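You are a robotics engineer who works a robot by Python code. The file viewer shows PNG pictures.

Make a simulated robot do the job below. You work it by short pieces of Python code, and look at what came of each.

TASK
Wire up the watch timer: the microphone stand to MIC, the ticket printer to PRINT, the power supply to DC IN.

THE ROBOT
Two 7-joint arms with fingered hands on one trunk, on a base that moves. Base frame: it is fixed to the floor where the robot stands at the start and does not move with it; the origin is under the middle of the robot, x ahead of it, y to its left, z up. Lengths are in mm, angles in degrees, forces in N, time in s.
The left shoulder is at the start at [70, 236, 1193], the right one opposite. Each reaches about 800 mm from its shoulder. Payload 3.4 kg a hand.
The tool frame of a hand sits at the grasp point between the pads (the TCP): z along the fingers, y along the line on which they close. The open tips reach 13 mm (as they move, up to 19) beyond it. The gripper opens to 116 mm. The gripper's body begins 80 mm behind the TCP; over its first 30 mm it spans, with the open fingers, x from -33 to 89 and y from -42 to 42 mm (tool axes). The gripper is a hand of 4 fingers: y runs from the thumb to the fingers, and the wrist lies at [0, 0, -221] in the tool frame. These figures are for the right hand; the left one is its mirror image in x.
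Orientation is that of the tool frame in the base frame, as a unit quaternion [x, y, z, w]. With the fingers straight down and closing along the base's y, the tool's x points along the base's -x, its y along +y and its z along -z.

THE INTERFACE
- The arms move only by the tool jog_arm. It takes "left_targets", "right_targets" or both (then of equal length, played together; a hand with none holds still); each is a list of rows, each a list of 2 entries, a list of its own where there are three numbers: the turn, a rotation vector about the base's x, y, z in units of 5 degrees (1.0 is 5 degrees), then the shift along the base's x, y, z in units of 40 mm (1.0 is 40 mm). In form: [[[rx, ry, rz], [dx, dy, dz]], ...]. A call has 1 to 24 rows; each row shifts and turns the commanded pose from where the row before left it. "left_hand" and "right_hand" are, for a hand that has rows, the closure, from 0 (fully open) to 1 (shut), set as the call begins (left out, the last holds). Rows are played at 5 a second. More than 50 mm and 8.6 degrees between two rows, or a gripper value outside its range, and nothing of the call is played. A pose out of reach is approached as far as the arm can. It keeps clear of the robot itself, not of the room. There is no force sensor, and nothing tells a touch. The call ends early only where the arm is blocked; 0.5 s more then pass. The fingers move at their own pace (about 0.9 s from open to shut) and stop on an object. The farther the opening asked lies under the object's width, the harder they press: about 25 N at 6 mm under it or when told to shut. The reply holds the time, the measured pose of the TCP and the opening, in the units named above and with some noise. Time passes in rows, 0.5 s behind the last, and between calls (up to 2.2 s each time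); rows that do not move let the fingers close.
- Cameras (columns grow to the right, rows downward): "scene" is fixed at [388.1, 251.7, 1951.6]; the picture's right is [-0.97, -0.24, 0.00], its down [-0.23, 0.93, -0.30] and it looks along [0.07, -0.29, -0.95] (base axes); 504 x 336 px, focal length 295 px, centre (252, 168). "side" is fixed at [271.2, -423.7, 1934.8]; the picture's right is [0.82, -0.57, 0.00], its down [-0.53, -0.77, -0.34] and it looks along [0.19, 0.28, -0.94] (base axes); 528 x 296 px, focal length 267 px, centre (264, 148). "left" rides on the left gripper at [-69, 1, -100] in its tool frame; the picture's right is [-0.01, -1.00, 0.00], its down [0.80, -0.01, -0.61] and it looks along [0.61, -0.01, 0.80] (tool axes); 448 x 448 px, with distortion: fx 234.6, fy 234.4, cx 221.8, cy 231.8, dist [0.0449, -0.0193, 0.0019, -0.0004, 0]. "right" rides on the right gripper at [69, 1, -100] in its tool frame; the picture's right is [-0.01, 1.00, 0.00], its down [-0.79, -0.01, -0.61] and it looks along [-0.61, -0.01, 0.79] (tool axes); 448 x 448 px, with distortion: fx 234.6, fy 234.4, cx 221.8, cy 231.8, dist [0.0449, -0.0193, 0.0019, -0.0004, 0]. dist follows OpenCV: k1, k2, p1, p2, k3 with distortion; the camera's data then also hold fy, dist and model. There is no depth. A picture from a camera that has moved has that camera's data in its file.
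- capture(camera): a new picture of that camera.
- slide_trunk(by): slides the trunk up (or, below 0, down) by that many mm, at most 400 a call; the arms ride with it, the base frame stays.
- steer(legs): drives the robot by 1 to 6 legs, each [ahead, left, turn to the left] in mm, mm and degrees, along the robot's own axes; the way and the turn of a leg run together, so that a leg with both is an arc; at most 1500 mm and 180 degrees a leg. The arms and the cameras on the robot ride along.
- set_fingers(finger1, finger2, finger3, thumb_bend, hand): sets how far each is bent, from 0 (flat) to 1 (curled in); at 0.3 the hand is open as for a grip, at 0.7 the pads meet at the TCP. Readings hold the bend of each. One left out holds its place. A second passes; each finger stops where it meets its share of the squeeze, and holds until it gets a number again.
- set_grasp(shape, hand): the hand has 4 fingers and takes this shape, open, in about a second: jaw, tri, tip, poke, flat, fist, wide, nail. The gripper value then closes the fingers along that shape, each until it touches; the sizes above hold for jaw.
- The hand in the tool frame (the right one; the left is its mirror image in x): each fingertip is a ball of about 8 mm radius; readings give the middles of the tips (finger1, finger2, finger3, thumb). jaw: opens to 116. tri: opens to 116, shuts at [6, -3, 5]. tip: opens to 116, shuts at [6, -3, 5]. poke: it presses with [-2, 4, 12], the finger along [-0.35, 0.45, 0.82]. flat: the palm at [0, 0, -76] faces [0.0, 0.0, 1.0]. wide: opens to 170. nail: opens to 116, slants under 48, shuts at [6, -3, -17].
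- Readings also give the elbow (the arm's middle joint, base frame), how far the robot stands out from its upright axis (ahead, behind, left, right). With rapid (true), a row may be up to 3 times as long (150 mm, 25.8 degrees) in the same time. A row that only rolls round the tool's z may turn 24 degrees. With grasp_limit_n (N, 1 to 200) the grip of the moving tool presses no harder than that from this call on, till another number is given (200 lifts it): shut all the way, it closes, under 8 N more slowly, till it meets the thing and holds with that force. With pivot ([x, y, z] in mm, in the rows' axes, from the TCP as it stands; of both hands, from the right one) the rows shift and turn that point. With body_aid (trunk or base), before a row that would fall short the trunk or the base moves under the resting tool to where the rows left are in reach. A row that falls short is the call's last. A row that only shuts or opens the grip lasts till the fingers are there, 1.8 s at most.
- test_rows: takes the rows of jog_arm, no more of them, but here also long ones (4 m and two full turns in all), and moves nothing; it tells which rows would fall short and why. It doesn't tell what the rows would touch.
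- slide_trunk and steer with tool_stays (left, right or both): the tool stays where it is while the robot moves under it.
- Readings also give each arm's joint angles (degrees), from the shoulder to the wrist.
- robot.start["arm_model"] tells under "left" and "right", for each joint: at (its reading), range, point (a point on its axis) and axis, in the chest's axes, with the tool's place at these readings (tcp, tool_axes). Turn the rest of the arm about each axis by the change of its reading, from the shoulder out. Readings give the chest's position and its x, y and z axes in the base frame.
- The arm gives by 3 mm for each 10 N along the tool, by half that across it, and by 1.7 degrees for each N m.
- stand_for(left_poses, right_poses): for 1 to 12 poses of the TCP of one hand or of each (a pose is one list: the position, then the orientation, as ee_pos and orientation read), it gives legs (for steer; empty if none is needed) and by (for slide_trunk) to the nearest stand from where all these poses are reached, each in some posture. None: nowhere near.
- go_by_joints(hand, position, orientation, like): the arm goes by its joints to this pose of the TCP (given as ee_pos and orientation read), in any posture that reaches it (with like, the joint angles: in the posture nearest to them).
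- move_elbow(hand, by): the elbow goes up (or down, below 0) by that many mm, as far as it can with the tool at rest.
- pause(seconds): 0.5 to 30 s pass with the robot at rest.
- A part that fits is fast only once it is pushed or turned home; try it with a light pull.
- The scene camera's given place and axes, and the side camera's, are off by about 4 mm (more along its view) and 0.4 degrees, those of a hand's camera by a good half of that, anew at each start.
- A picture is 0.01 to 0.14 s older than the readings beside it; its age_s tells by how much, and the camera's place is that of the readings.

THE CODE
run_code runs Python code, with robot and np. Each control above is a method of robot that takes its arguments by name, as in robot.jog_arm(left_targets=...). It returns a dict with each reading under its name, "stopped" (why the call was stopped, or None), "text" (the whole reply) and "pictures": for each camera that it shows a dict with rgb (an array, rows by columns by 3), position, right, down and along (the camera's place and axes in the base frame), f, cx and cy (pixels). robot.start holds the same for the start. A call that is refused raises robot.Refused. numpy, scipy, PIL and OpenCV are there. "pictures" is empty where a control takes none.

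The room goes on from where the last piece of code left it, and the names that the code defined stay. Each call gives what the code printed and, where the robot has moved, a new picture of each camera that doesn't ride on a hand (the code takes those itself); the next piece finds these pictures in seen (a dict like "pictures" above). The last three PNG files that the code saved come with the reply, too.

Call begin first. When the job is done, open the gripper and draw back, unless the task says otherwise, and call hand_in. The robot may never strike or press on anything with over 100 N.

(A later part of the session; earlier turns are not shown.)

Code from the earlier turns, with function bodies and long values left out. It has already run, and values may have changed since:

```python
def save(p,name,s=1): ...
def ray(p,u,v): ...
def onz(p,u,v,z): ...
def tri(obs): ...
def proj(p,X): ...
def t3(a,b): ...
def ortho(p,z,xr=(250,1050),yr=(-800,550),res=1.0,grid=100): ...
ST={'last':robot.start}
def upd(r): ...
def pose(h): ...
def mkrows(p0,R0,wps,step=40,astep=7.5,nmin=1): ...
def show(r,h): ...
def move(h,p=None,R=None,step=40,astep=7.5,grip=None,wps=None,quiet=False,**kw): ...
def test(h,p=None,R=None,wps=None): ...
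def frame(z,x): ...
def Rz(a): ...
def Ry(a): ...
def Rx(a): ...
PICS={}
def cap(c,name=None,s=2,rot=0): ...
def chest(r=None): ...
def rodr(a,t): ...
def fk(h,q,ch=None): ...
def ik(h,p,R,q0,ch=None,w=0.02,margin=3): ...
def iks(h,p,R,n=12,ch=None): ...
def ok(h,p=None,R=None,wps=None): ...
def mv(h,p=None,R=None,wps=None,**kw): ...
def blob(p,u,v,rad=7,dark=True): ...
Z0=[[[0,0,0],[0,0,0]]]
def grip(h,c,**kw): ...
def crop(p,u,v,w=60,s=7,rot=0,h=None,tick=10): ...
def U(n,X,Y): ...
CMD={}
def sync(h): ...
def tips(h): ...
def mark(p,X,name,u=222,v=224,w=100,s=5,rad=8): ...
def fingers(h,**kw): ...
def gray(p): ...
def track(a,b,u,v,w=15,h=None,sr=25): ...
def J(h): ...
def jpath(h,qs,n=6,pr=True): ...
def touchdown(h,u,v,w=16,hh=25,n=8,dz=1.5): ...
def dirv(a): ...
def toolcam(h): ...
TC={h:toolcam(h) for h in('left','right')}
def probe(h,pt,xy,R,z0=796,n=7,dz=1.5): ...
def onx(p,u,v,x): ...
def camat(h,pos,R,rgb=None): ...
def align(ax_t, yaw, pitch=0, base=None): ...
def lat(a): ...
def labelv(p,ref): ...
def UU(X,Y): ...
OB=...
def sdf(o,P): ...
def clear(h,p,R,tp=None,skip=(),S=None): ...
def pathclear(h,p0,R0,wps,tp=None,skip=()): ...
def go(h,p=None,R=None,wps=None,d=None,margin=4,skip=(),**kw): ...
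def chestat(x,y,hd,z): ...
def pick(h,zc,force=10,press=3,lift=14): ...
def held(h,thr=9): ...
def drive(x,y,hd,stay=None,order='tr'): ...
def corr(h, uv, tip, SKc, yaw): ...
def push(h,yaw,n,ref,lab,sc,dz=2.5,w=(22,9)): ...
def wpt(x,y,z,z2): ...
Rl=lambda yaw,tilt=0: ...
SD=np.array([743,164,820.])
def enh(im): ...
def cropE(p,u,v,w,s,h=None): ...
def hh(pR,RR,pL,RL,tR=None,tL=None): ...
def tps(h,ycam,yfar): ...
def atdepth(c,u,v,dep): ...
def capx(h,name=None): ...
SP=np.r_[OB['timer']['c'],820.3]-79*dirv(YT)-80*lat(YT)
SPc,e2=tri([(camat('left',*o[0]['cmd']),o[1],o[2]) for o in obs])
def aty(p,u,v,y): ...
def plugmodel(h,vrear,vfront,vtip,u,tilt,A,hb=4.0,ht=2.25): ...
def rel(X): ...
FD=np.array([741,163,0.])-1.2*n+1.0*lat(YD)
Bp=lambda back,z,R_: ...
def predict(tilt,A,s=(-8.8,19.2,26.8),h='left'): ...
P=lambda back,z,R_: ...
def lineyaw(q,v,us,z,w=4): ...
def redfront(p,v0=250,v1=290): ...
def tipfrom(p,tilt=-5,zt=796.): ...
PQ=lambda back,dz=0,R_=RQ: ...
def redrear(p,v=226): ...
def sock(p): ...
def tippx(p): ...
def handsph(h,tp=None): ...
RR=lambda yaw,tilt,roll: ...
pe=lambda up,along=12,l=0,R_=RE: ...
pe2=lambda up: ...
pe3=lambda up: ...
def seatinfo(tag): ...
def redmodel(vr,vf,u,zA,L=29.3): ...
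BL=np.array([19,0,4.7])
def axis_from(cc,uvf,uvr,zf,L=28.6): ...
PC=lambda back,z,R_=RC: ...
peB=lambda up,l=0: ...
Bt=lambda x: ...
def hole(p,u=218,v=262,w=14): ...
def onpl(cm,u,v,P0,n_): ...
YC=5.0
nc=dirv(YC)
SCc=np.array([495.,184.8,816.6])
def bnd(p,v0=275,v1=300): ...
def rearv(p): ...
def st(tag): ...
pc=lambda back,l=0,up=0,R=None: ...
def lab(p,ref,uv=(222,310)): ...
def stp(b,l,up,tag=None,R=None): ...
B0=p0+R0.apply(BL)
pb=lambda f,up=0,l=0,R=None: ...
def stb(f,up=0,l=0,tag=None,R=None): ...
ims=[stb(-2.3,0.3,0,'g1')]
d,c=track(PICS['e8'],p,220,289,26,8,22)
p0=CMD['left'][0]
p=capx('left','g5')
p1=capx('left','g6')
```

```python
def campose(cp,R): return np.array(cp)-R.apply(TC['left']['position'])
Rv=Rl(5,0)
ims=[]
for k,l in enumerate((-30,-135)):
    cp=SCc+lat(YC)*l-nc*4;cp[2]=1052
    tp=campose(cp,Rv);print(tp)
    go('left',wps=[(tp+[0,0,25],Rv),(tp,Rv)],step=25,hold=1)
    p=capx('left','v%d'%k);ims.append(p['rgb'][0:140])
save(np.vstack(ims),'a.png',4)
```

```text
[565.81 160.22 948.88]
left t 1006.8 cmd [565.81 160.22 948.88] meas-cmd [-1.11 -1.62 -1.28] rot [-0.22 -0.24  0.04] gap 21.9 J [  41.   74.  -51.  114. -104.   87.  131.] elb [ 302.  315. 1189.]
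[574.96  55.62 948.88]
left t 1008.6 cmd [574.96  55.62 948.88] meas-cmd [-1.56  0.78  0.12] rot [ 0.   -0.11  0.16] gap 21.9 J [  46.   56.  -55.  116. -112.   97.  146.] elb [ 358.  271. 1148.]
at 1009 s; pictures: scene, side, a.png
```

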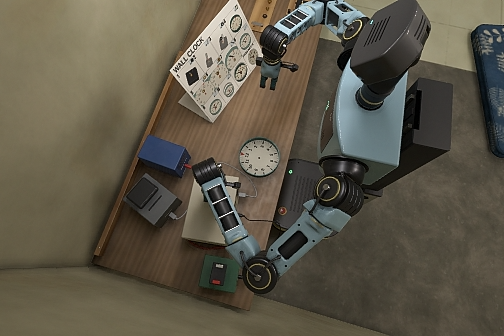

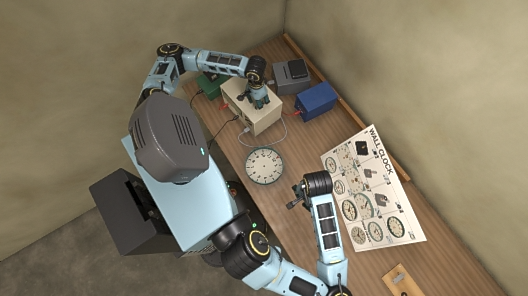

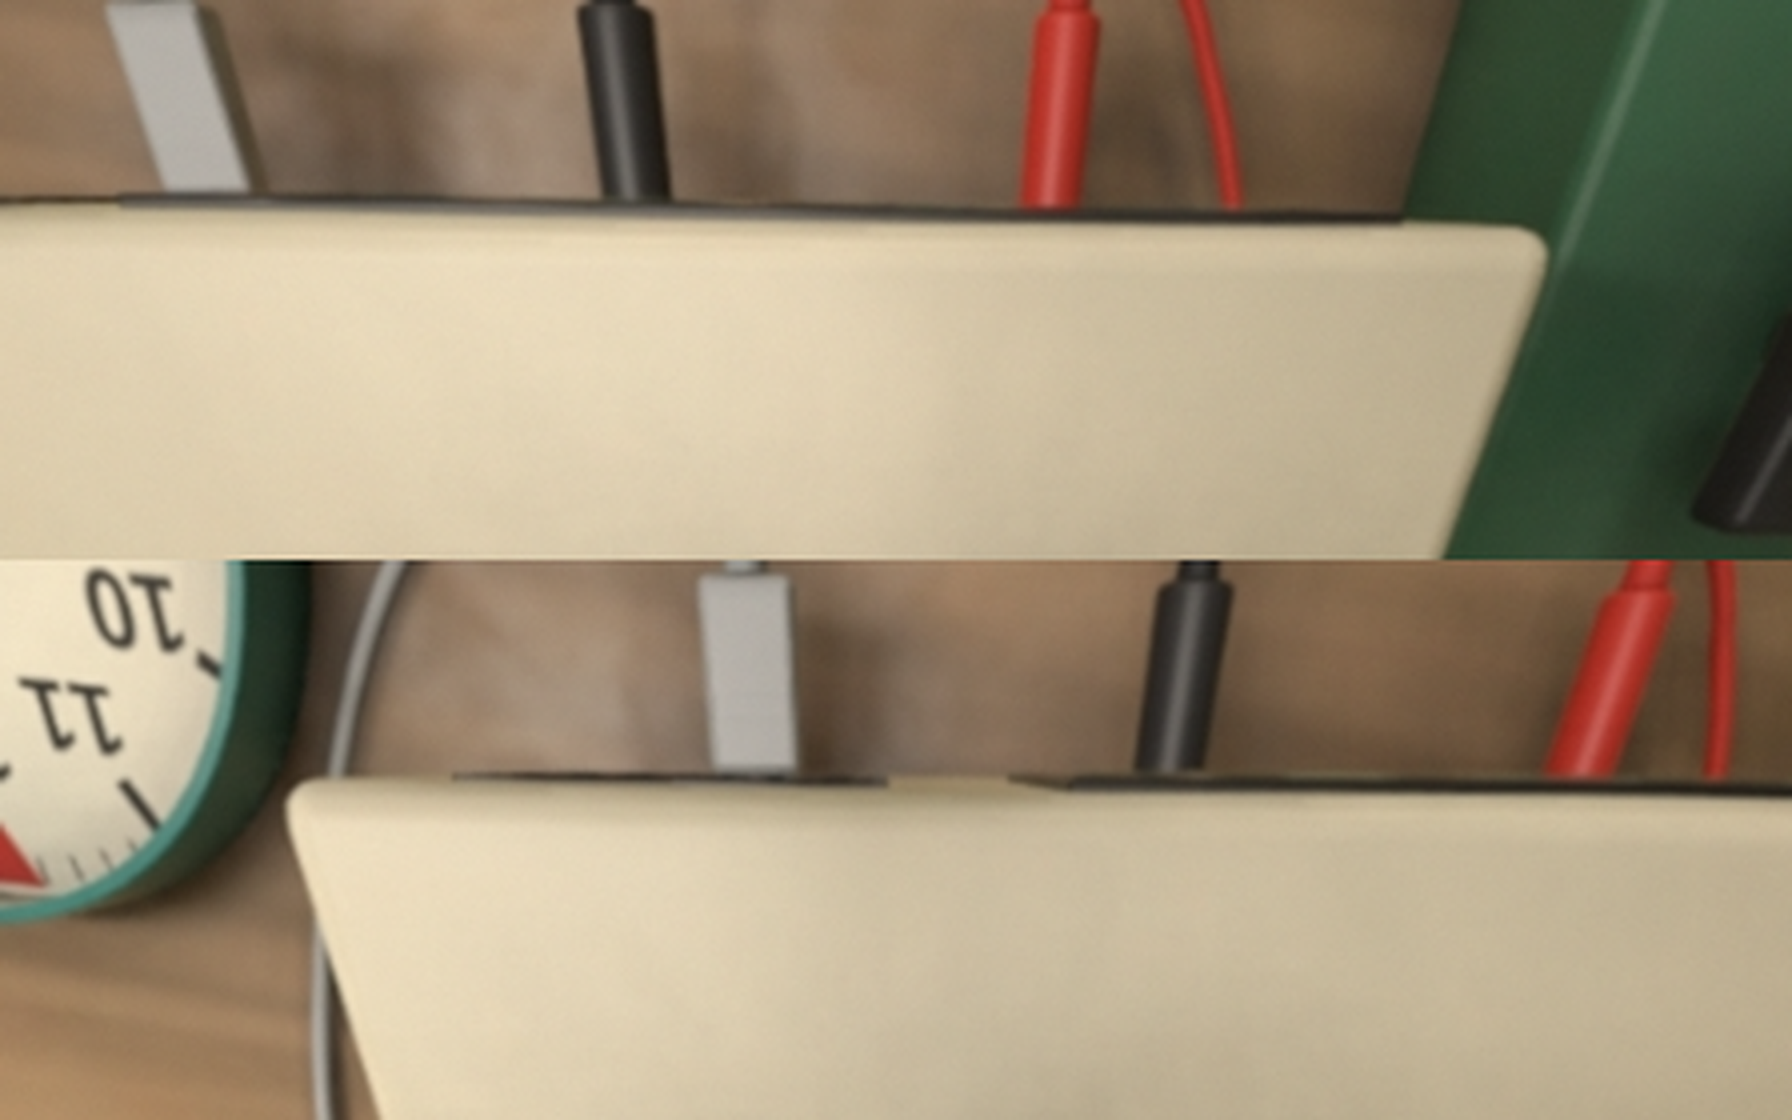

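```python
rows=[]
for k,(l,o) in enumerate(((-150,12),(-40,12))):
    cp=SCc+lat(YC)*l-nc*o;cp[2]=1046
    tp=campose(cp,Rv)
    go('left',wps=[(tp,Rv)],step=25,hold=1,quiet=True)
    p=capx('left','w%d'%k)
    print(proj(p,[SCc,SCc+lat(YC)*-78,SCc+lat(YC)*-152]))
def pcrop(p,l):
    u,v=proj(p,[SCc+lat(YC)*l])[0];return np.array(cropE(p,int(u),int(v)-4,22,12,h=22))
save(np.hstack([pcrop(PICS['w0'],-152),pcrop(PICS['w1'],-78),pcrop(PICS['w1'],0)]),'a.png')
```

```text
Traceback (most recent call last):
  File "code227", line 6, in <module>
    go('left',wps=[(tp,Rv)],step=25,hold=1,quiet=True)
    ~~^^^^^^^^^^^^^^^^^^^^^^^^^^^^^^^^^^^^^^^^^^^^^^^^
  File "code71", line 64, in go
    if min(cs)[0]<margin or ct[0]<-5: raise RuntimeError('clearance %s %s'%(min(cs),ct))
                                      ^^^^^^^^^^^^^^^^^^^^^^^^^^^^^^^^^^^^^^^^^^^^^^^^^^
RuntimeError: clearance (2.3, 'timer', 'tip2') (149.3, 'table', 'tip2')
at 1009 s; pictures: none, as the robot has not moved
```

```python
for k,(l,o) in enumerate(((-150,12),(-40,12))):
    cp=SCc+lat(YC)*l-nc*o;cp[2]=1053
    tp=campose(cp,Rv)
    go('left',wps=[(tp,Rv)],step=25,hold=1,quiet=True)
    p=capx('left','w%d'%k)
    print(proj(p,[SCc,SCc+lat(YC)*-78,SCc+lat(YC)*-152]))
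def pcrop(p,l):
    u,v=proj(p,[SCc+lat(YC)*l])[0];return np.array(cropE(p,int(u),int(v)-4,22,12,h=22))
save(np.hstack([pcrop(PICS['w0'],-152),pcrop(PICS['w1'],-78),pcrop(PICS['w1'],0)]),'a.png')
```

```text
[[402.24  74.77]
 [307.18  73.93]
 [217.36  72.81]]
[[270.11  72.5 ]
 [175.7   71.06]
 [ 84.91  68.88]]
at 1011 s; pictures: scene, side, a.png
```

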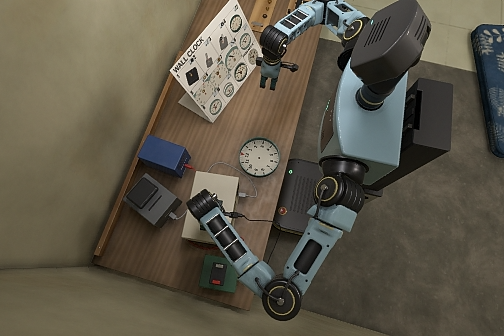

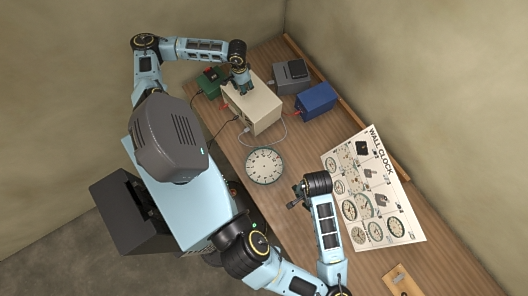

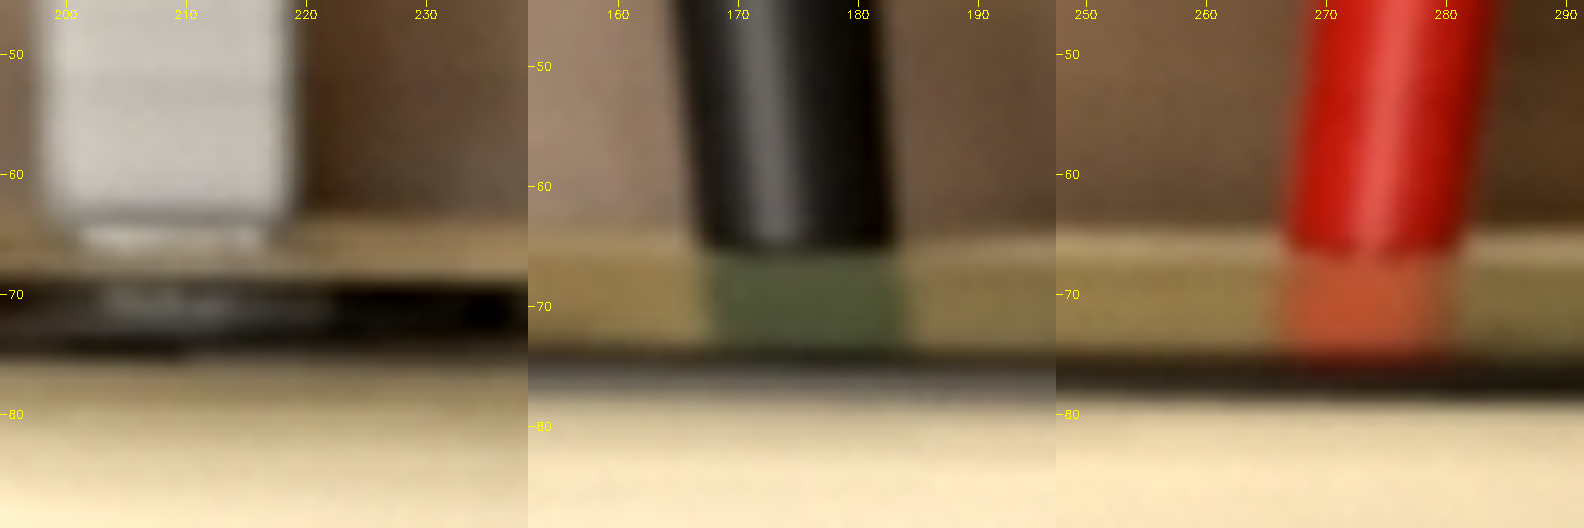

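```python
for k,(l,o) in enumerate(((-40,28),(-150,28),(-150,8))):
    cp=SCc+lat(YC)*l-nc*o;cp[2]=1053
    tp=campose(cp,Rv)
    go('left',wps=[(tp,Rv)],step=25,hold=1,quiet=True)
    p=capx('left','x%d'%k)
def pcrop(p,l):
    u,v=proj(p,[SCc+lat(YC)*l])[0];return np.array(cropE(p,int(u),int(v)-8,20,11,h=22))
save(np.hstack([pcrop(PICS['x2'],-158),pcrop(PICS['x1'],-158),pcrop(PICS['x0'],-78),pcrop(PICS['x0'],2)]),'a.png')
print([k for k in PICS])
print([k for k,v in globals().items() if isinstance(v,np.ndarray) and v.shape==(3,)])
```

```text
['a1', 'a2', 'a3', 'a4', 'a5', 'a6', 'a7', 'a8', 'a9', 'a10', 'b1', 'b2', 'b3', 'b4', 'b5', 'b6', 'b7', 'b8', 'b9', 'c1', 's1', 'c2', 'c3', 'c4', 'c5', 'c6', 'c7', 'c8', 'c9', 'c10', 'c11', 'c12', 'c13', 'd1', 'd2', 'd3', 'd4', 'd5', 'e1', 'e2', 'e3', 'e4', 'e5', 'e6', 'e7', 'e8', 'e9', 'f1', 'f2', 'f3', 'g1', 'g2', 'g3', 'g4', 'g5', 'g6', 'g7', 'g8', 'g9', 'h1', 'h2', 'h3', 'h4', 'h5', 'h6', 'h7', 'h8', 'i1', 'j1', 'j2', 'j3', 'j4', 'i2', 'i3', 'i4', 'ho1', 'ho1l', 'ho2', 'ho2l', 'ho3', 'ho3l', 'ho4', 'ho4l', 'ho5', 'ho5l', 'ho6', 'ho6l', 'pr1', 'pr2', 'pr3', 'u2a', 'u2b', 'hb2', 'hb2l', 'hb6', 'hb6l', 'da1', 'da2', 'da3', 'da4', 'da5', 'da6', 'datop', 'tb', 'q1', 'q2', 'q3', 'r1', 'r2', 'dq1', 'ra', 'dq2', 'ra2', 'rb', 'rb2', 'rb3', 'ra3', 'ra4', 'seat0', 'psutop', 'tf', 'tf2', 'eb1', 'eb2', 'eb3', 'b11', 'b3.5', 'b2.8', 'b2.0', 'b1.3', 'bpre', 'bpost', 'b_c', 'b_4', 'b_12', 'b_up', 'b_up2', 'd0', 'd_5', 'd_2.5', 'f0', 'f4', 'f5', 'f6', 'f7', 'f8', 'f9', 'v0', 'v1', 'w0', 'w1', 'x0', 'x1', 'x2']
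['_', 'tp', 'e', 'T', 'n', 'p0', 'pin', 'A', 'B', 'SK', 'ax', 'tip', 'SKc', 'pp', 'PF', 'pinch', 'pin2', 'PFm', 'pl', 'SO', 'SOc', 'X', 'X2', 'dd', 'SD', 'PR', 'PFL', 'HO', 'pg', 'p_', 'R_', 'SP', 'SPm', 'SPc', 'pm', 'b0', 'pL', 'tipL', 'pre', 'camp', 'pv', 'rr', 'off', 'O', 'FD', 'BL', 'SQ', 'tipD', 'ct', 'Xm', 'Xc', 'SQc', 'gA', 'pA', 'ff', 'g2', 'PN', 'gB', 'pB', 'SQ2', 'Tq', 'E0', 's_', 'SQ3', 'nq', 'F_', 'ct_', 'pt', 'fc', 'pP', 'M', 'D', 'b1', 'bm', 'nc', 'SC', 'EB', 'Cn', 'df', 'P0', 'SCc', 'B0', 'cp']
at 1014 s; pictures: scene, side, a.png
```

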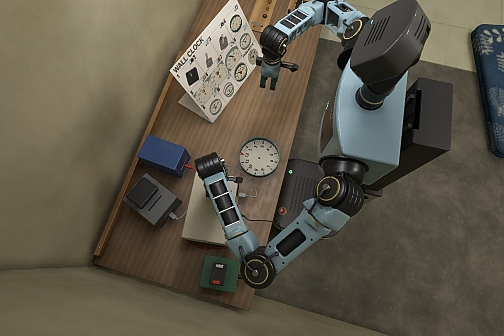

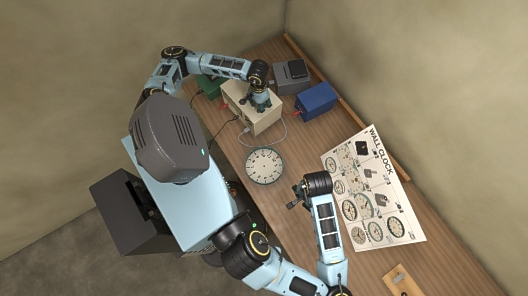

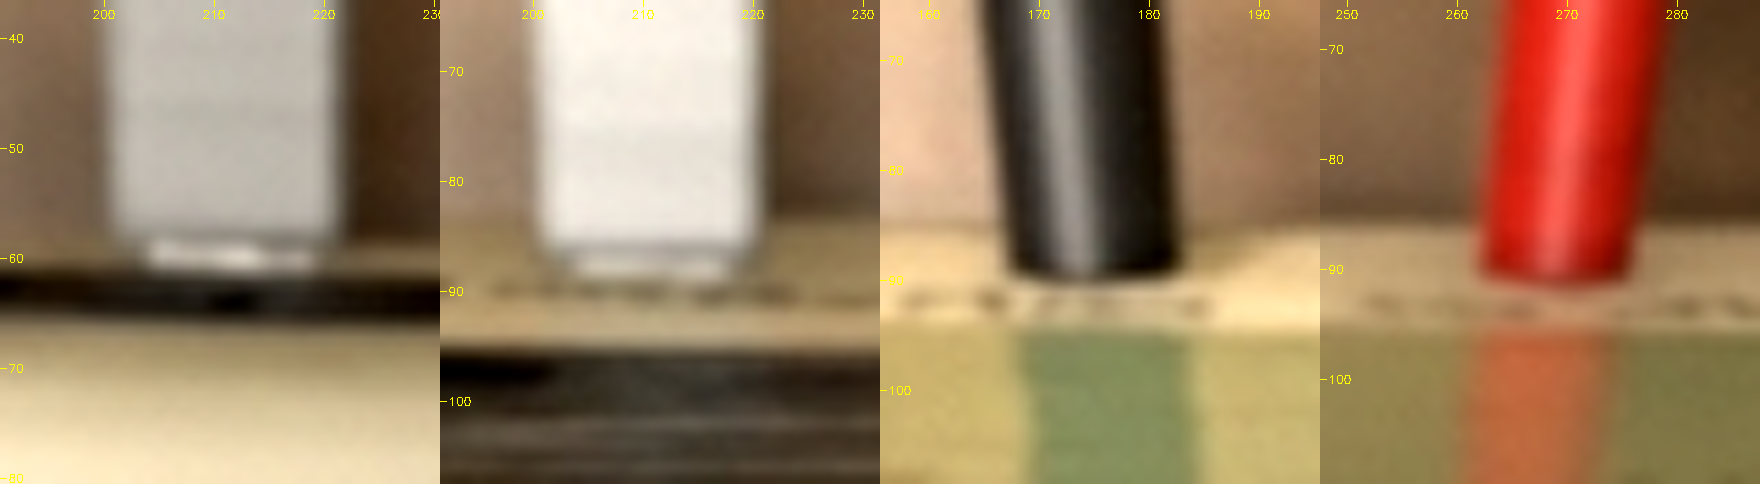

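```python
p=PICS['datop'];print(p['cmd'][0],p['position'],p['cmd'][1].as_matrix(),SD,SP,SPc,FD)
save(p,'a.png',2.2)
u,v=proj(p,[SD])[0];print(u,v)
save(np.array(cropE(p,int(u),int(v),40,11)),'b.png')
```

```text
[728.81 166.07 931.51] [ 706.12  179.7  1055.97] [[ 0.83 -0.39 -0.39]
 [-0.35 -0.92  0.17]
 [-0.42  0.   -0.91]] [743. 164. 820.] [463.64  13.96 820.3 ] [467.63  11.33 820.13] [740.29 164.39   0.  ]
220.0368412400116 220.8501043586862
at 1014 s; pictures: a.png, b.png
```

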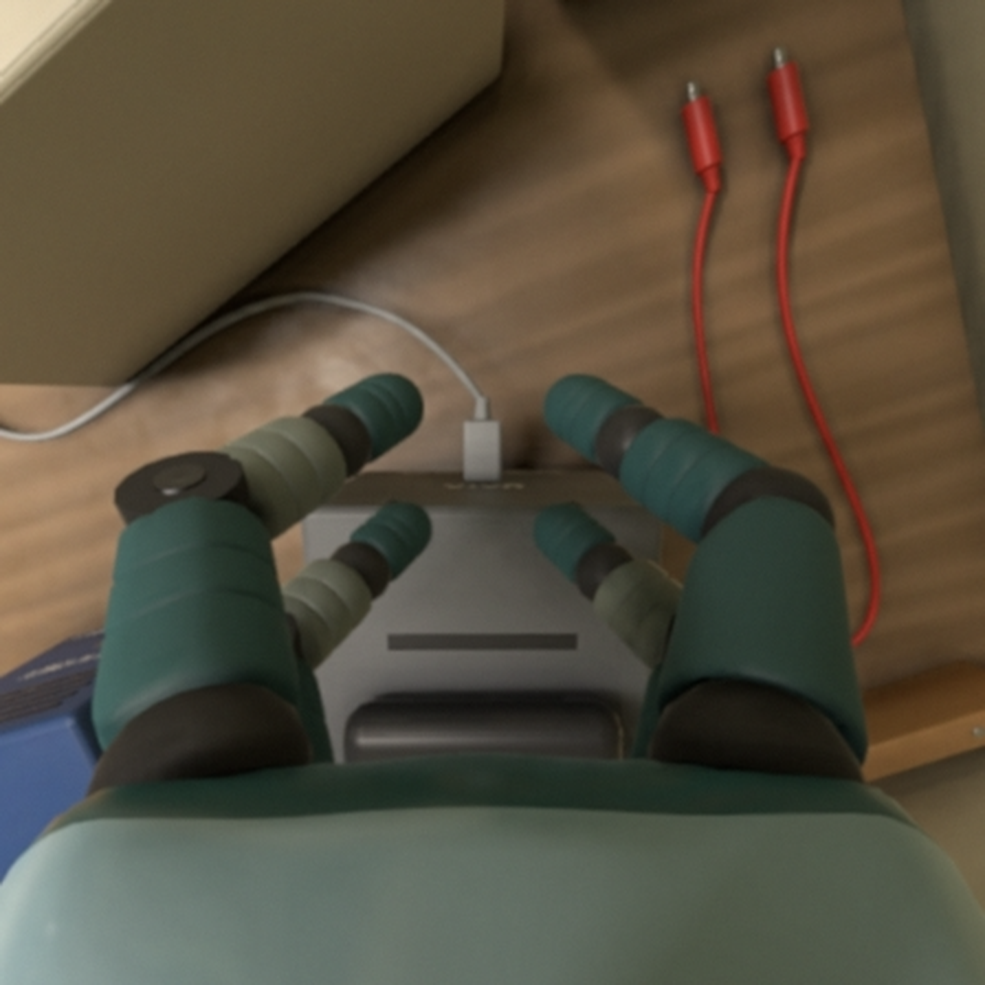

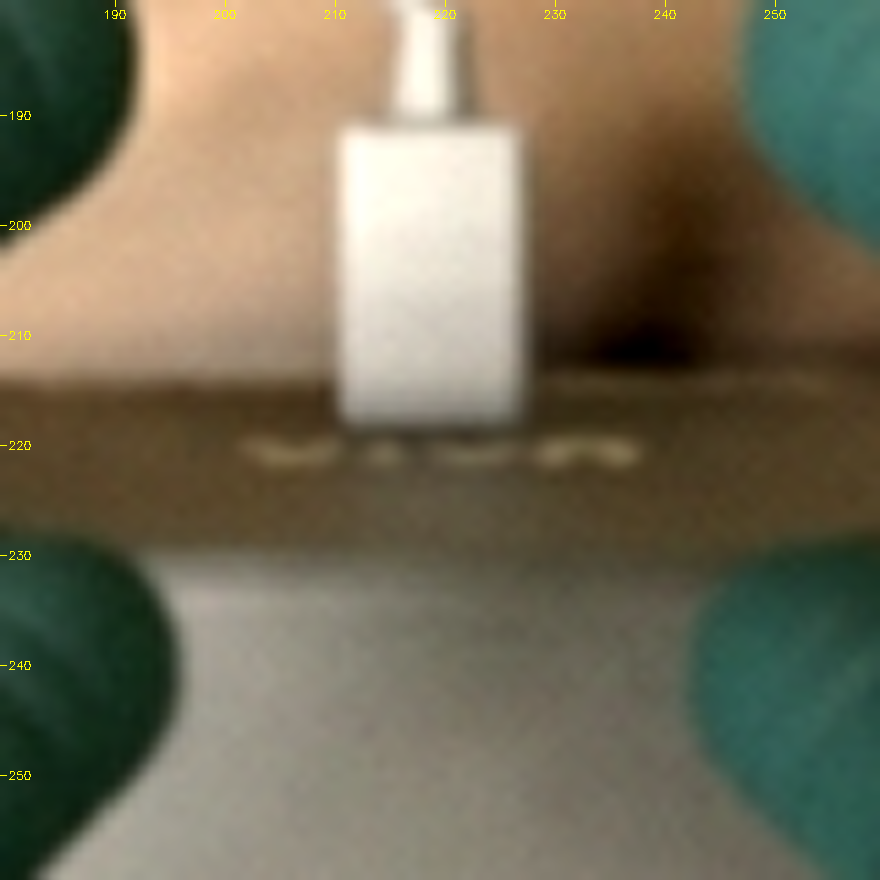

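```python
print('B0',B0,'SCc',SCc)
SPl=SCc+lat(YC)*-158;SPl[2]=820.3
RP=Rl(YC,4)
pp_=lambda back,l=0,up=0:SPl-nc*back+lat(YC)*l+np.array([0,0,up])-RP.apply(BL)
go('left',wps=[([500,35,975],Rv),(pp_(45,0,150),RP)],step=25,grip=0.8)
go('left',wps=[(pp_(40,0,40),RP)],step=22,hold=1)
p=capx('left','p0')
go('left',wps=[(pp_(38,0,18),RP)],step=12,hold=1)
p1=capx('left','p1')
for q in(p,p1):print(proj(camat('left',*q['cmd']),[SPl+[0,0,4]-nc*2,SPl+[0,0,4]-nc*29]))
save(np.hstack([np.array(cropE(q,220,230,50,8,h=70)) for q in(p,p1)]),'a.png')
```

```text
B0 [479.55 184.45 819.  ] SCc [495.  184.8 816.6]
Traceback (most recent call last):
  File "code231", line 6, in <module>
    go('left',wps=[([500,35,975],Rv),(pp_(45,0,150),RP)],step=25,grip=0.8)
    ~~^^^^^^^^^^^^^^^^^^^^^^^^^^^^^^^^^^^^^^^^^^^^^^^^^^^^^^^^^^^^^^^^^^^^
  File "code71", line 65, in go
    return _go(h,wps=wps,**kw)
  File "code25", line 12, in go
    raise RuntimeError(t['text'].split('\n')[0])
RuntimeError: left hand would fall short: row 2 (row 2: joint 4 at its end (1 is at the shoulder); short by 18.0 mm and 1.0 degrees; the last pose is in reach with the trunk moved by 100.0 mm; with body_aid the robot looks for a place from which the rows are in reach)
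at 1014 s; pictures: scene, side
```

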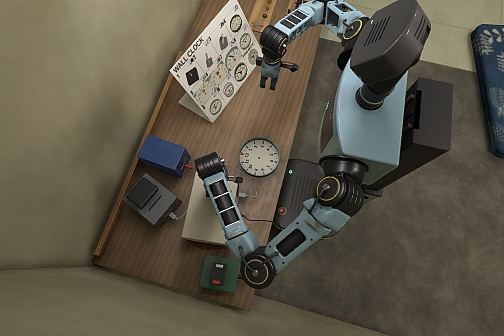

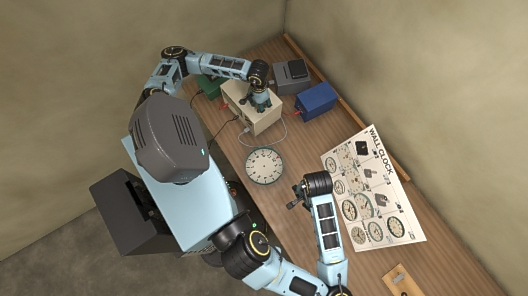

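```python
go('left',wps=[([560,60,1000],Rv)],step=25,grip=0.8)
s0=cap('scene');d0=cap('side')
drive(73,-180,0.2)
s1=cap('scene');d1=cap('side');p=capx('left')
print(CMD)
save(np.hstack([np.array(crop(s0,262,240,55,6,h=60)),np.array(crop(s1,262,240,55,6,h=60))]),'a.png')
save(p,'b.png',2)
```

```text
left t 1015.6 cmd [ 560.   60. 1000.] meas-cmd [-1.5 -1.9  0. ] rot [ 0.01 -0.23  0.16] gap 23.3 J [  48.   59.  -49.  122. -106.  103.  148.] elb [ 354.  278. 1160.]
base [75.2, -179.5, 0.4] stopped None out [456.0, 263.0, 533.0, 528.0] t 1017.4
left t 1017.4 pos [478.9, 59.1, 1000.3] q [0.999, 0.045, 0.0, 0.0] gap 23.3 J [48.4, 58.5, -49.1, 121.3, -105.9, 103.4, 148.3] elb [271.5, 280.1, 1159.0] stopped: None
right t 1017.4 pos [401.2, -379.0, 999.3] q [0.003, 1.0, 0.0, 0.0] gap 18.5 J [36.3, 57.6, -41.7, 138.6, -108.2, 108.3, 156.8] elb [256.8, -635.3, 1133.7] stopped: None
{'left': (array([ 478.9,   59.1, 1000.3]), Rotation.from_matrix(array([[ 1.  ,  0.09,  0.  ],
                            [ 0.09, -1.  ,  0.  ],
                            [ 0.  ,  0.  , -1.  ]]))), 'right': (array([ 401.2, -379. ,  999.3]), Rotation.from_matrix(array([[-1.  ,  0.01,  0.  ],
                            [ 0.01,  1.  ,  0.  ],
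                            [ 0.  ,  0.  , -1.  ]])))}
at 1017 s; pictures: scene, side, a.png, b.png
```

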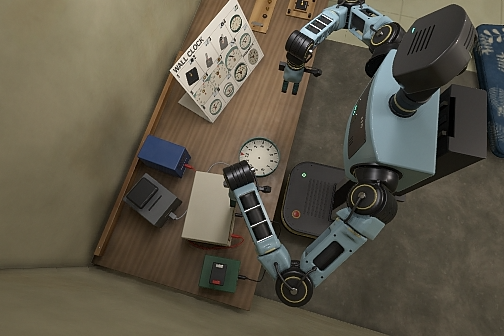

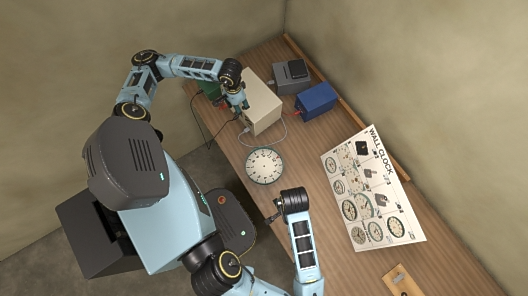

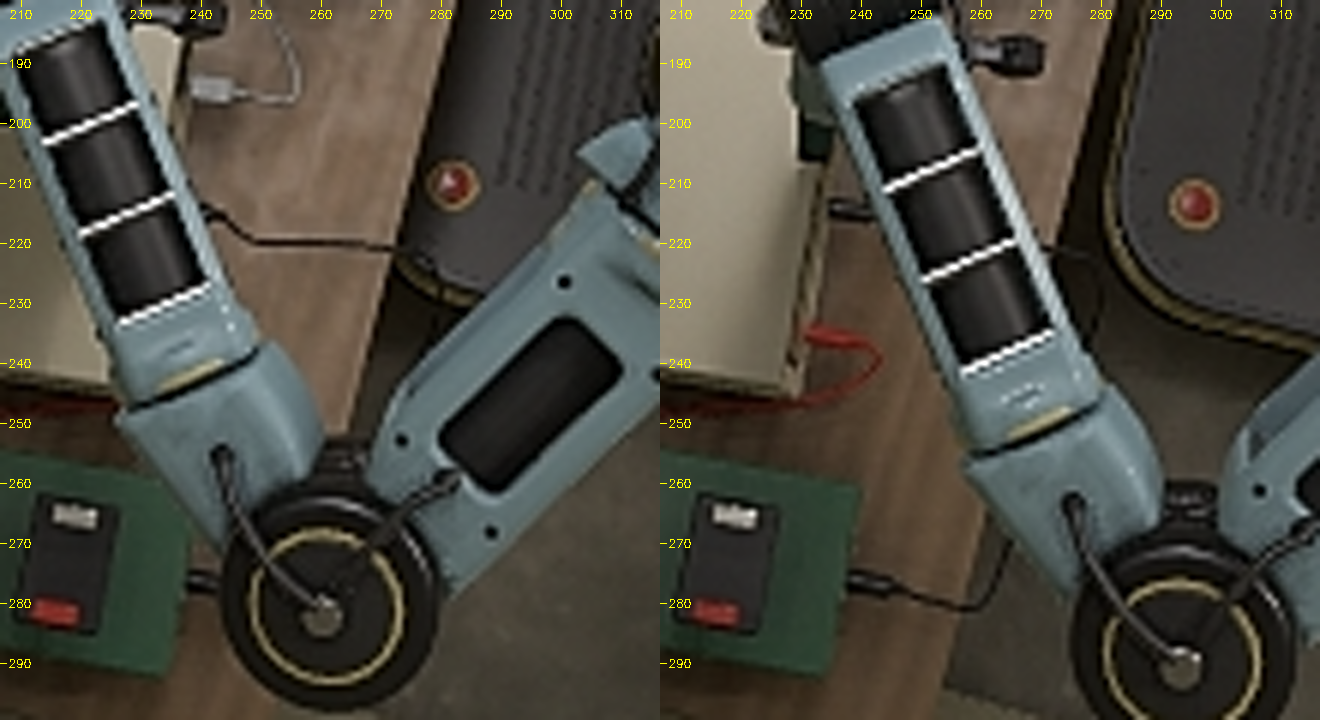

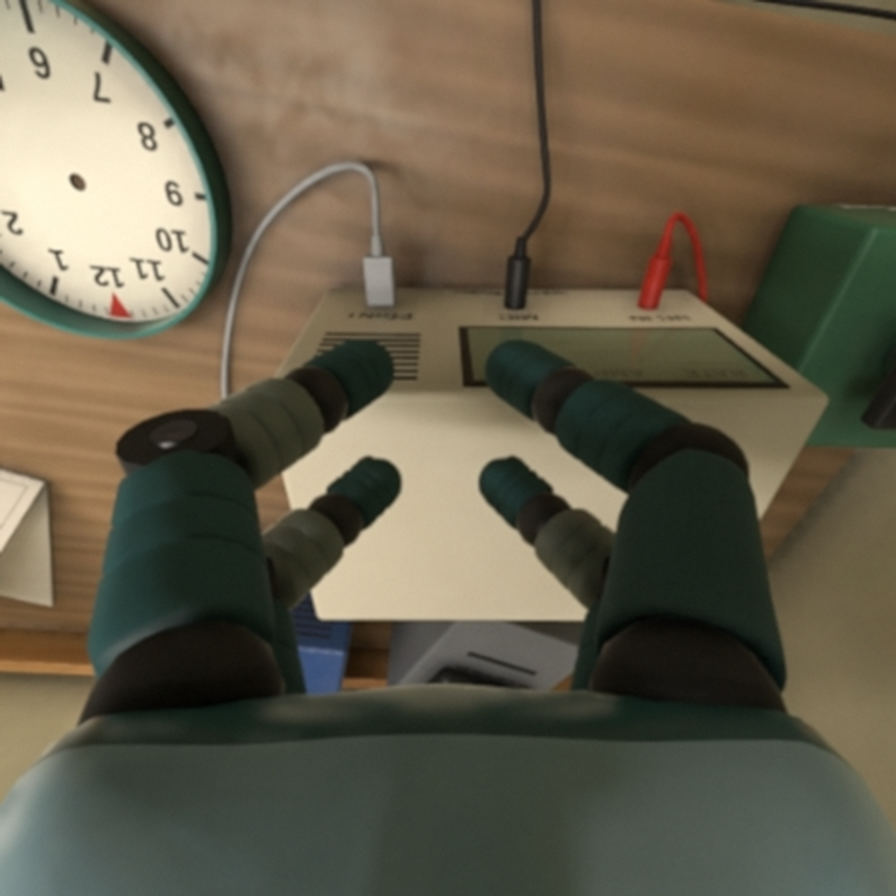

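```python
go('left',wps=[(pp_(45,0,150),RP)],step=25)
go('left',wps=[(pp_(42,0,50),RP)],step=22,hold=1)
p=capx('left','p0')
go('left',wps=[(pp_(40,0,22),RP)],step=12,hold=1)
p1=capx('left','p1')
for q in(p,p1):print(proj(camat('left',*q['cmd']),[SPl+[0,0,4]-nc*2,SPl+[0,0,4]-nc*29]))
save(np.hstack([np.array(cropE(q,220,230,50,8,h=70)) for q in(p,p1)]),'a.png')
```

```text
left t 1018.6 cmd [444.73  21.8  973.66] meas-cmd [-1.23 -1.6   0.44] rot [-0.18 -0.02  0.16] gap 23.3 J [  44.   57.  -53.  131. -114.  100.  158.] elb [ 269.  275. 1144.]
left t 1020.1 cmd [447.72  22.06 873.66] meas-cmd [-1.32 -0.36 -0.96] rot [-0.18  0.09  0.16] gap 23.3 J [  34.   56.  -61.  122. -128.   87.  154.] elb [ 251.  268. 1115.]
left t 1021.3 cmd [449.71  22.23 845.66] meas-cmd [-1.81 -1.93 -0.46] rot [-0.18 -0.02  0.16] gap 23.3 J [  32.   54.  -62.  119. -131.   84.  153.] elb [ 250.  265. 1104.]
[[219.87 239.28]
 [219.94 214.27]]
[[219.64 262.47]
 [219.7  236.52]]
at 1021 s; pictures: scene, side, a.png
```

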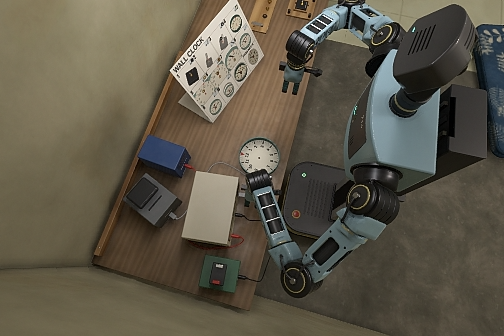

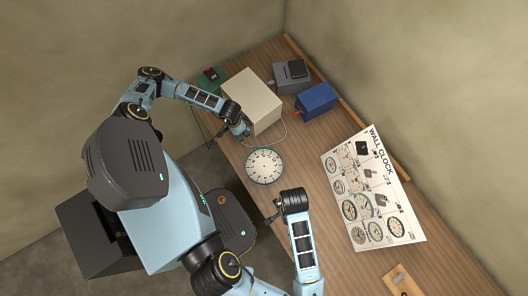

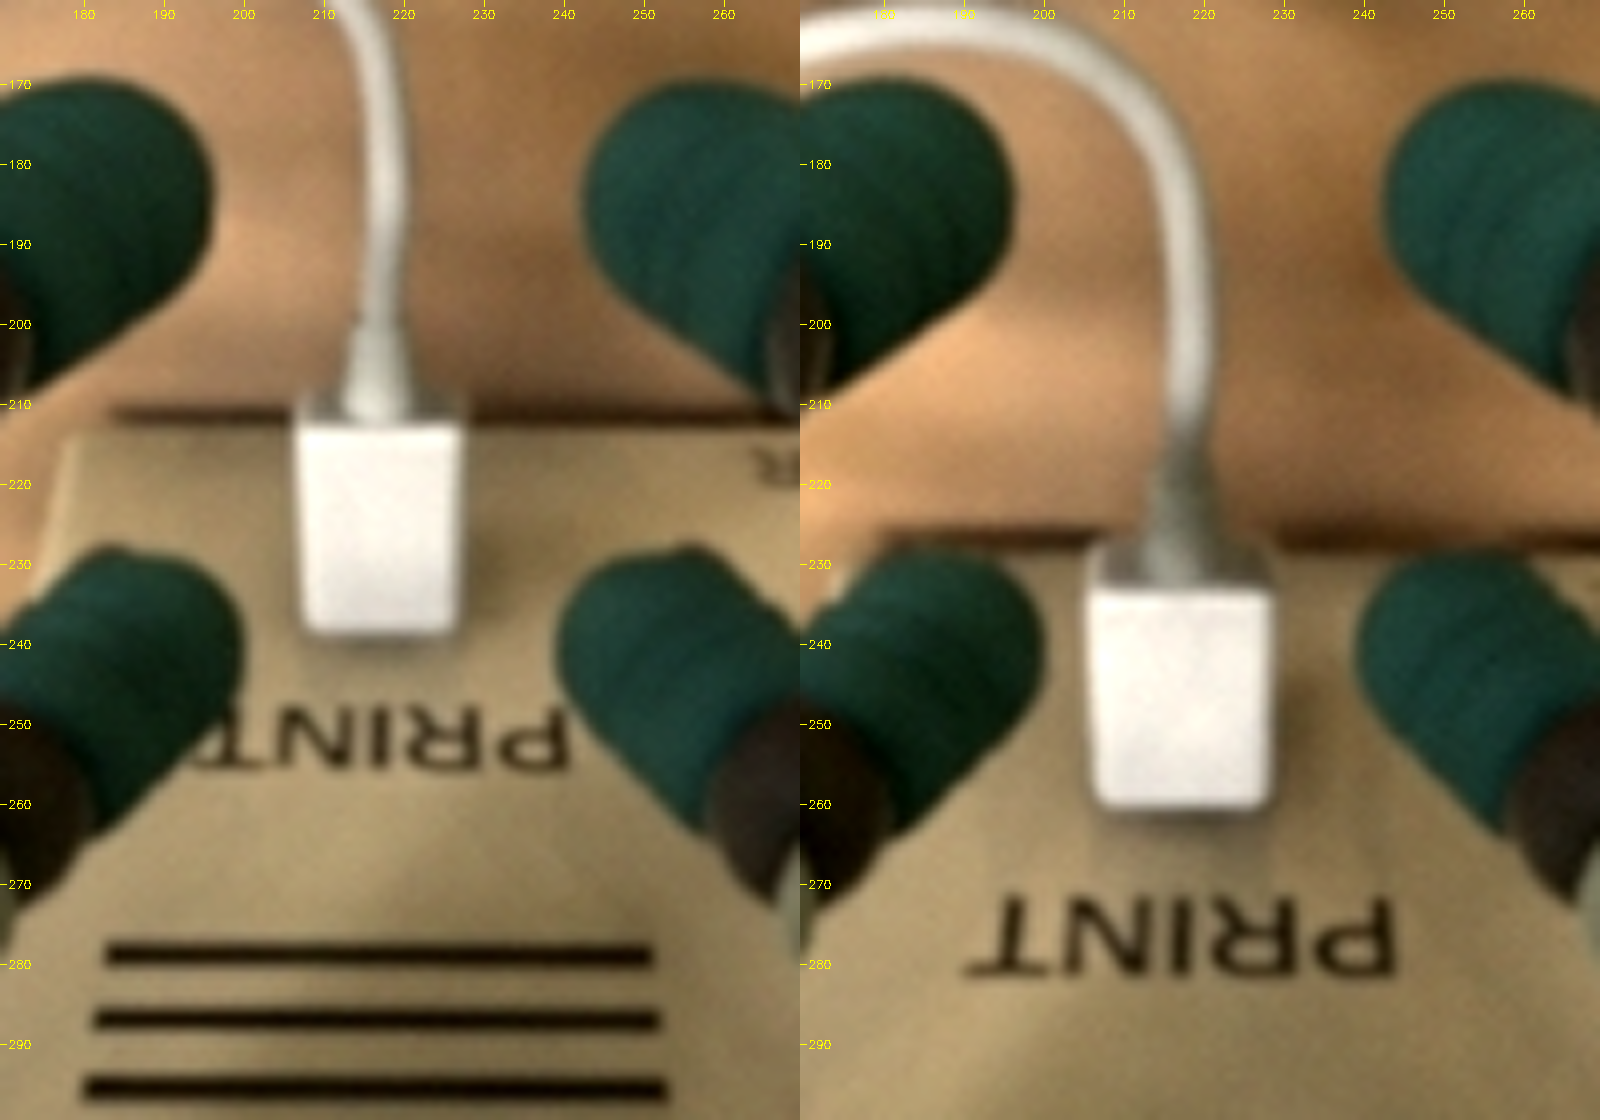

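```python
def usbm(p,u0,vr,vf):
    g=gray(p)
    def edge(prof,o,sgn):
        d=np.diff(prof)*sgn;k=d.argmax();w=np.clip(d[max(0,k-1):k+2],0,None);return o+0.5+(w*np.arange(max(0,k-1),max(0,k-1)+len(w))).sum()/w.sum()
    u0=int(u0);vr=int(vr);vf=int(vf)
    a=edge(np.r_[g[vr-4:vr+5,u0-9:u0-6].mean(1)+g[vr-4:vr+5,u0+7:u0+10].mean(1)],vr-4,1)
    b=edge(g[vf-4:vf+5,u0-5:u0+6].mean(1),vf-4,-1)
    vm=int((a+b)/2);l=edge(g[vm-4:vm+4,u0-17:u0-5].mean(0),u0-17,1);r=edge(g[vm-4:vm+4,u0+5:u0+18].mean(0),u0+5,-1)
    return np.array([(l+r)/2,a,b,r-l])
go('left',wps=[(pp_(44,-1.7,10),RP)],step=8,hold=1)
p2=capx('left','p2')
m0=usbm(PICS['p0'],217,212,238);m1=usbm(PICS['p1'],217,233,260)
print(m0,m1)
save(np.array(cropE(p2,220,250,50,8,h=70)),'a.png')
```

```text
left t 1022.1 cmd [445.88  20.19 833.66] meas-cmd [-1.98 -0.29 -0.76] rot [-0.18 -0.02  0.16] gap 23.3 J [  31.   53.  -63.  118. -133.   82.  154.] elb [ 245.  261. 1103.]
[216.67 212.64 238.45  19.67] [216.96 233.45 260.33  22.64]
at 1022 s; pictures: scene, side, a.png
```

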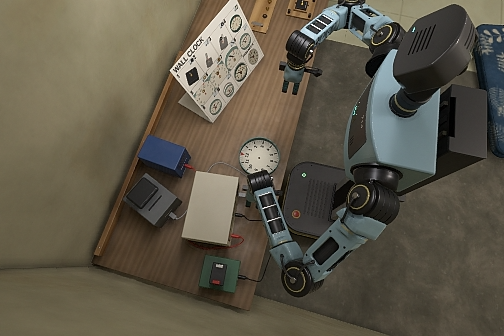

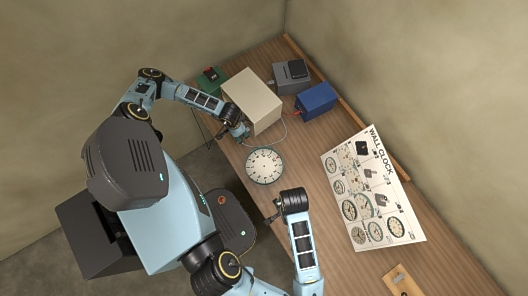

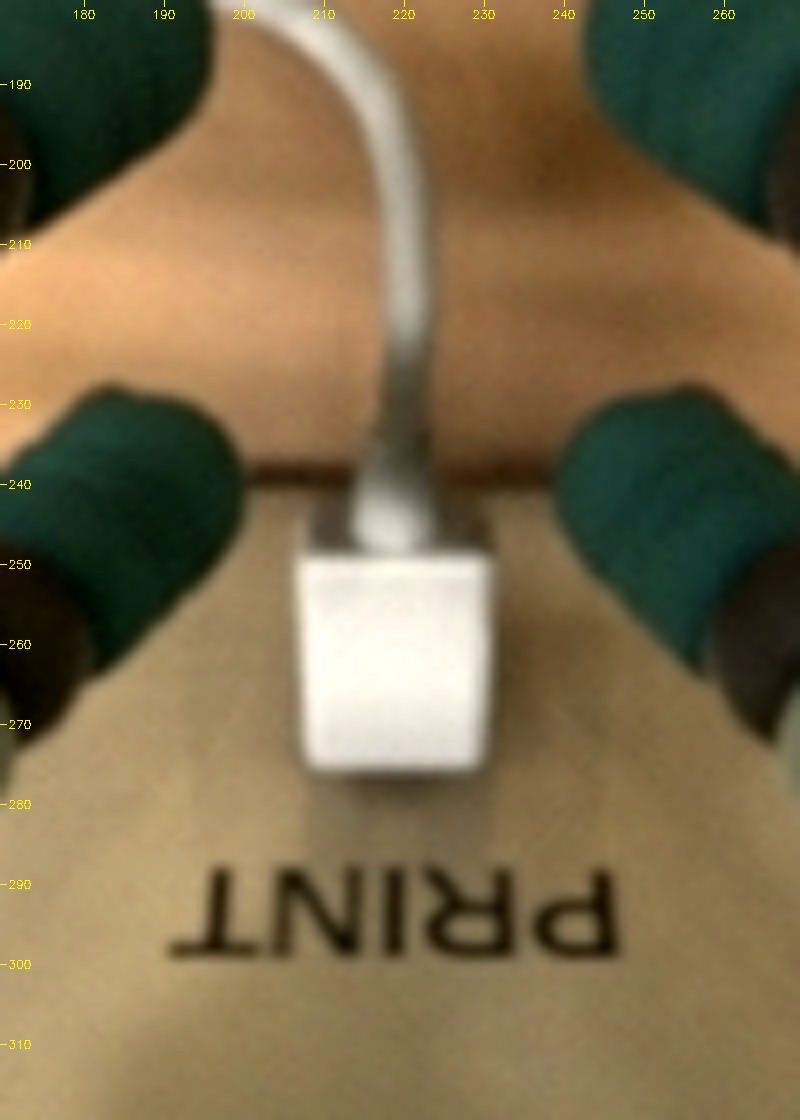

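```python
m2=usbm(PICS['p2'],219,249,276);print(m2)
cs=[camat('left',*PICS[k]['cmd']) for k in('p0','p1','p2')]
for j in(1,2):
    X,e=tri([(c,m[0],m[j]) for c,m in zip(cs,(m0,m1,m2))]);print(X,e,(X-SPl)@nc,(X-SPl)@lat(YC))
    print([ (m[3]/234.4*((X-c['position'])@c['along'])).round(1) for c,m in zip(cs,(m0,m1,m2))])
# same method on the red plug for calibration: known heights
for z in (820,822,824,826):
    print(z,[np.round([(onz(c,m[0],m[j],z)-SPl)@nc for j in (1,2)],1) for c,m in zip(cs,(m0,m1,m2))])
```

```text
[218.95 249.23 275.56  23.25]
[484.34  22.95 816.44] [0.41 0.28 0.13] -24.727450125992583 -2.3021400553022375
[np.float64(16.2), np.float64(16.5), np.float64(16.3)]
[512.49  25.3  817.32] [0.48 0.24 0.25] 3.52640906097564 -2.413230548438629
[np.float64(17.7), np.float64(18.2), np.float64(18.1)]
820 [array([-27.4,   1.1]), array([-28. ,   0.4]), array([-28.4,   0.1])]
822 [array([-28.8,  -0.8]), array([-29.8,  -1.8]), array([-30.4,  -2.4])]
824 [array([-30.3,  -2.7]), array([-31.6,  -4.1]), array([-32.5,  -5. ])]
826 [array([-31.8,  -4.5]), array([-33.4,  -6.3]), array([-34.5,  -7.6])]
at 1022 s; pictures: none, as the robot has not moved
```

```python
go('left',wps=[(pp_(39.5,-2.2,-2.2),RP)],step=6,hold=1)
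p=capx('left','p3');ims=[np.array(cropE(p,220,255,36,7,h=70))]
grip('left',1.0,grasp_limit_n=6)
p=capx('left','p4');ims.append(np.array(cropE(p,220,255,36,7,h=70)))
save(np.hstack(ims),'a.png')
```

```text
left t 1023.2 cmd [450.4   20.09 821.46] meas-cmd [-2.3  -0.19 -0.46] rot [-0.3   0.08  0.15] gap 23.3 J [  31.   52.  -64.  115. -134.   81.  153.] elb [ 249.  260. 1095.]
left grip 1.0 gap 0.0 [0.7, 0.7, 0.69, 0.7] [[-18.8, 5.8, 6.8], [19.1, 8.5, 4.8], [19.3, -9.6, 4.9], [-18.8, -4.9, 4.7]]
at 1025 s; pictures: scene, side, a.png
```

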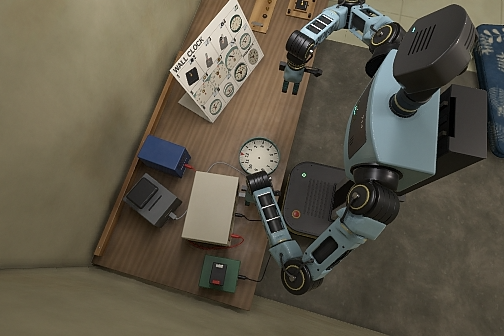

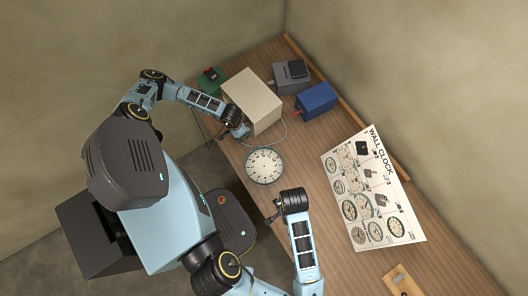

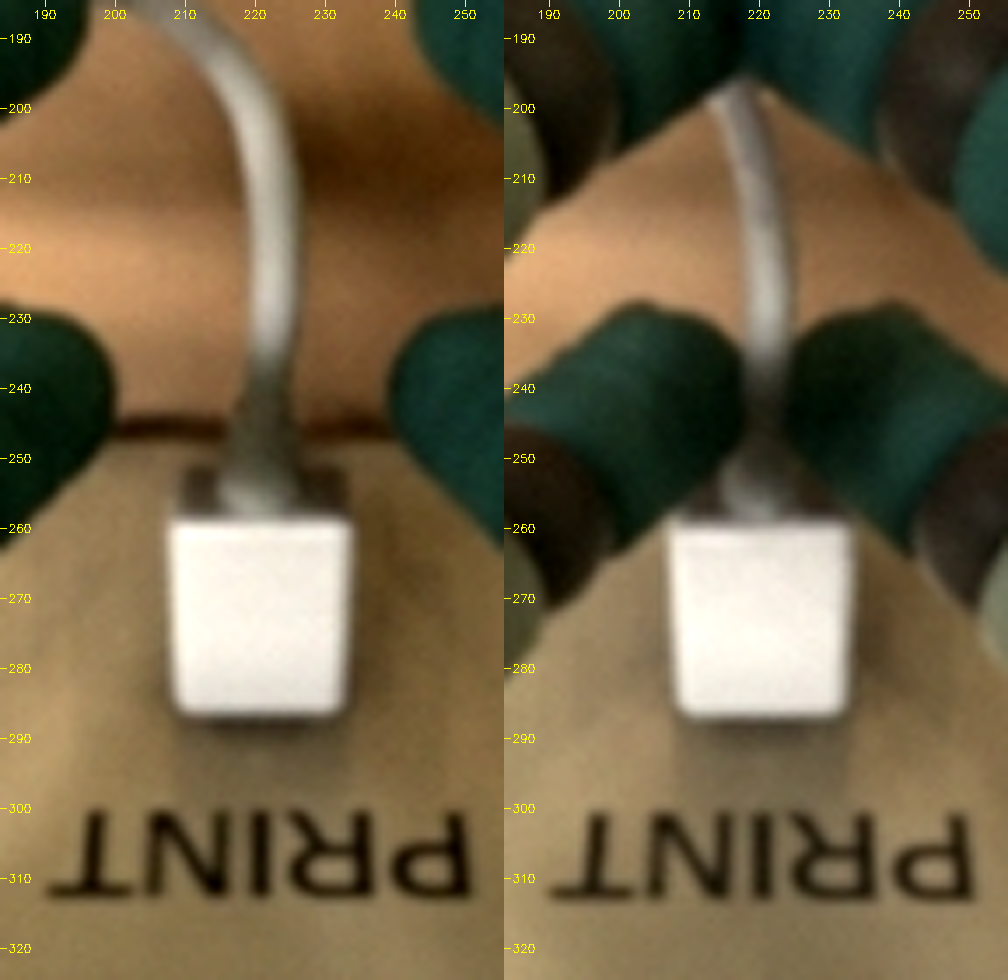

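```python
upd(robot.jog_arm(left_targets=Z0*2,left_hand=1.0,grasp_limit_n=12))
s0=cap('scene');REFP=PICS['p4']
def fe(p,v):
    g=gray(p)[int(v)-6:int(v)+6,214:227].mean(1);d=-np.diff(g);k=d.argmax();w=np.clip(d[max(0,k-1):k+2],0,None);return int(v)-6+0.5+(w*np.arange(max(0,k-1),max(0,k-1)+len(w))).sum()/w.sum()
def stu(b,l=-2.0,up=-2.2,tag=None):
    go('left',p=pp_(b,l,up),R=RP,step=4,hold=1,skip=('timer',),check=False,quiet=True)
    p=capx('left',tag);d,c=track(REFP,p,221,306,30,9,20);f=fe(p,286.7+d[1]+1);s1=cap('scene')
    print((b,l,up),'front',round(f,2),'label',np.round(d,2),'lab-front',round(306.7+d[1]-f,2),round(float(c),2),'meas',p['meas'][0]-CMD['left'][0],'timer',np.round(track(s0,s1,195,173,8,8,5)[0],2),np.round(track(s0,s1,183,236,6,6,5)[0],2),np.array(ST['last']['left_fingertips'])[1:3].tolist())
    return np.array(cropE(p,220,262,30,7,h=56))
ims=[stu(39.5),stu(37.5),stu(35.5),stu(33.5)]
save(np.hstack(ims),'a.png')
```

```text
(39.5, -2.0, -2.2) front 286.5 label [ 0.18 -0.15] lab-front 20.04 0.99 meas [-2.29 -0.29 -0.46] timer [-0.    0.01] [0.03 0.  ] [[18.7, 7.3, 4.5], [18.7, -8.9, 4.4]]
(37.5, -2.0, -2.2) front 286.15 label [-0.94 -0.86] lab-front 19.68 0.99 meas [-4.38  0.14  0.14] timer [0.01 0.02] [0.03 0.01] [[18.7, 7.3, 4.5], [18.7, -8.9, 4.4]]
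(35.5, -2.0, -2.2) front 286.15 label [-0.81 -0.82] lab-front 19.74 0.98 meas [-5.97 -0.13 -0.26] timer [0.   0.02] [0.02 0.  ] [[18.7, 7.3, 4.5], [18.7, -8.9, 4.4]]
(33.5, -2.0, -2.2) front 285.53 label [-0.62 -1.31] lab-front 19.86 0.95 meas [-6.56 -0.11 -0.56] timer [0.   0.01] [0.02 0.  ] [[18.7, 7.3, 4.5], [18.7, -8.9, 4.4]]
at 1028 s; pictures: scene, side, a.png
```

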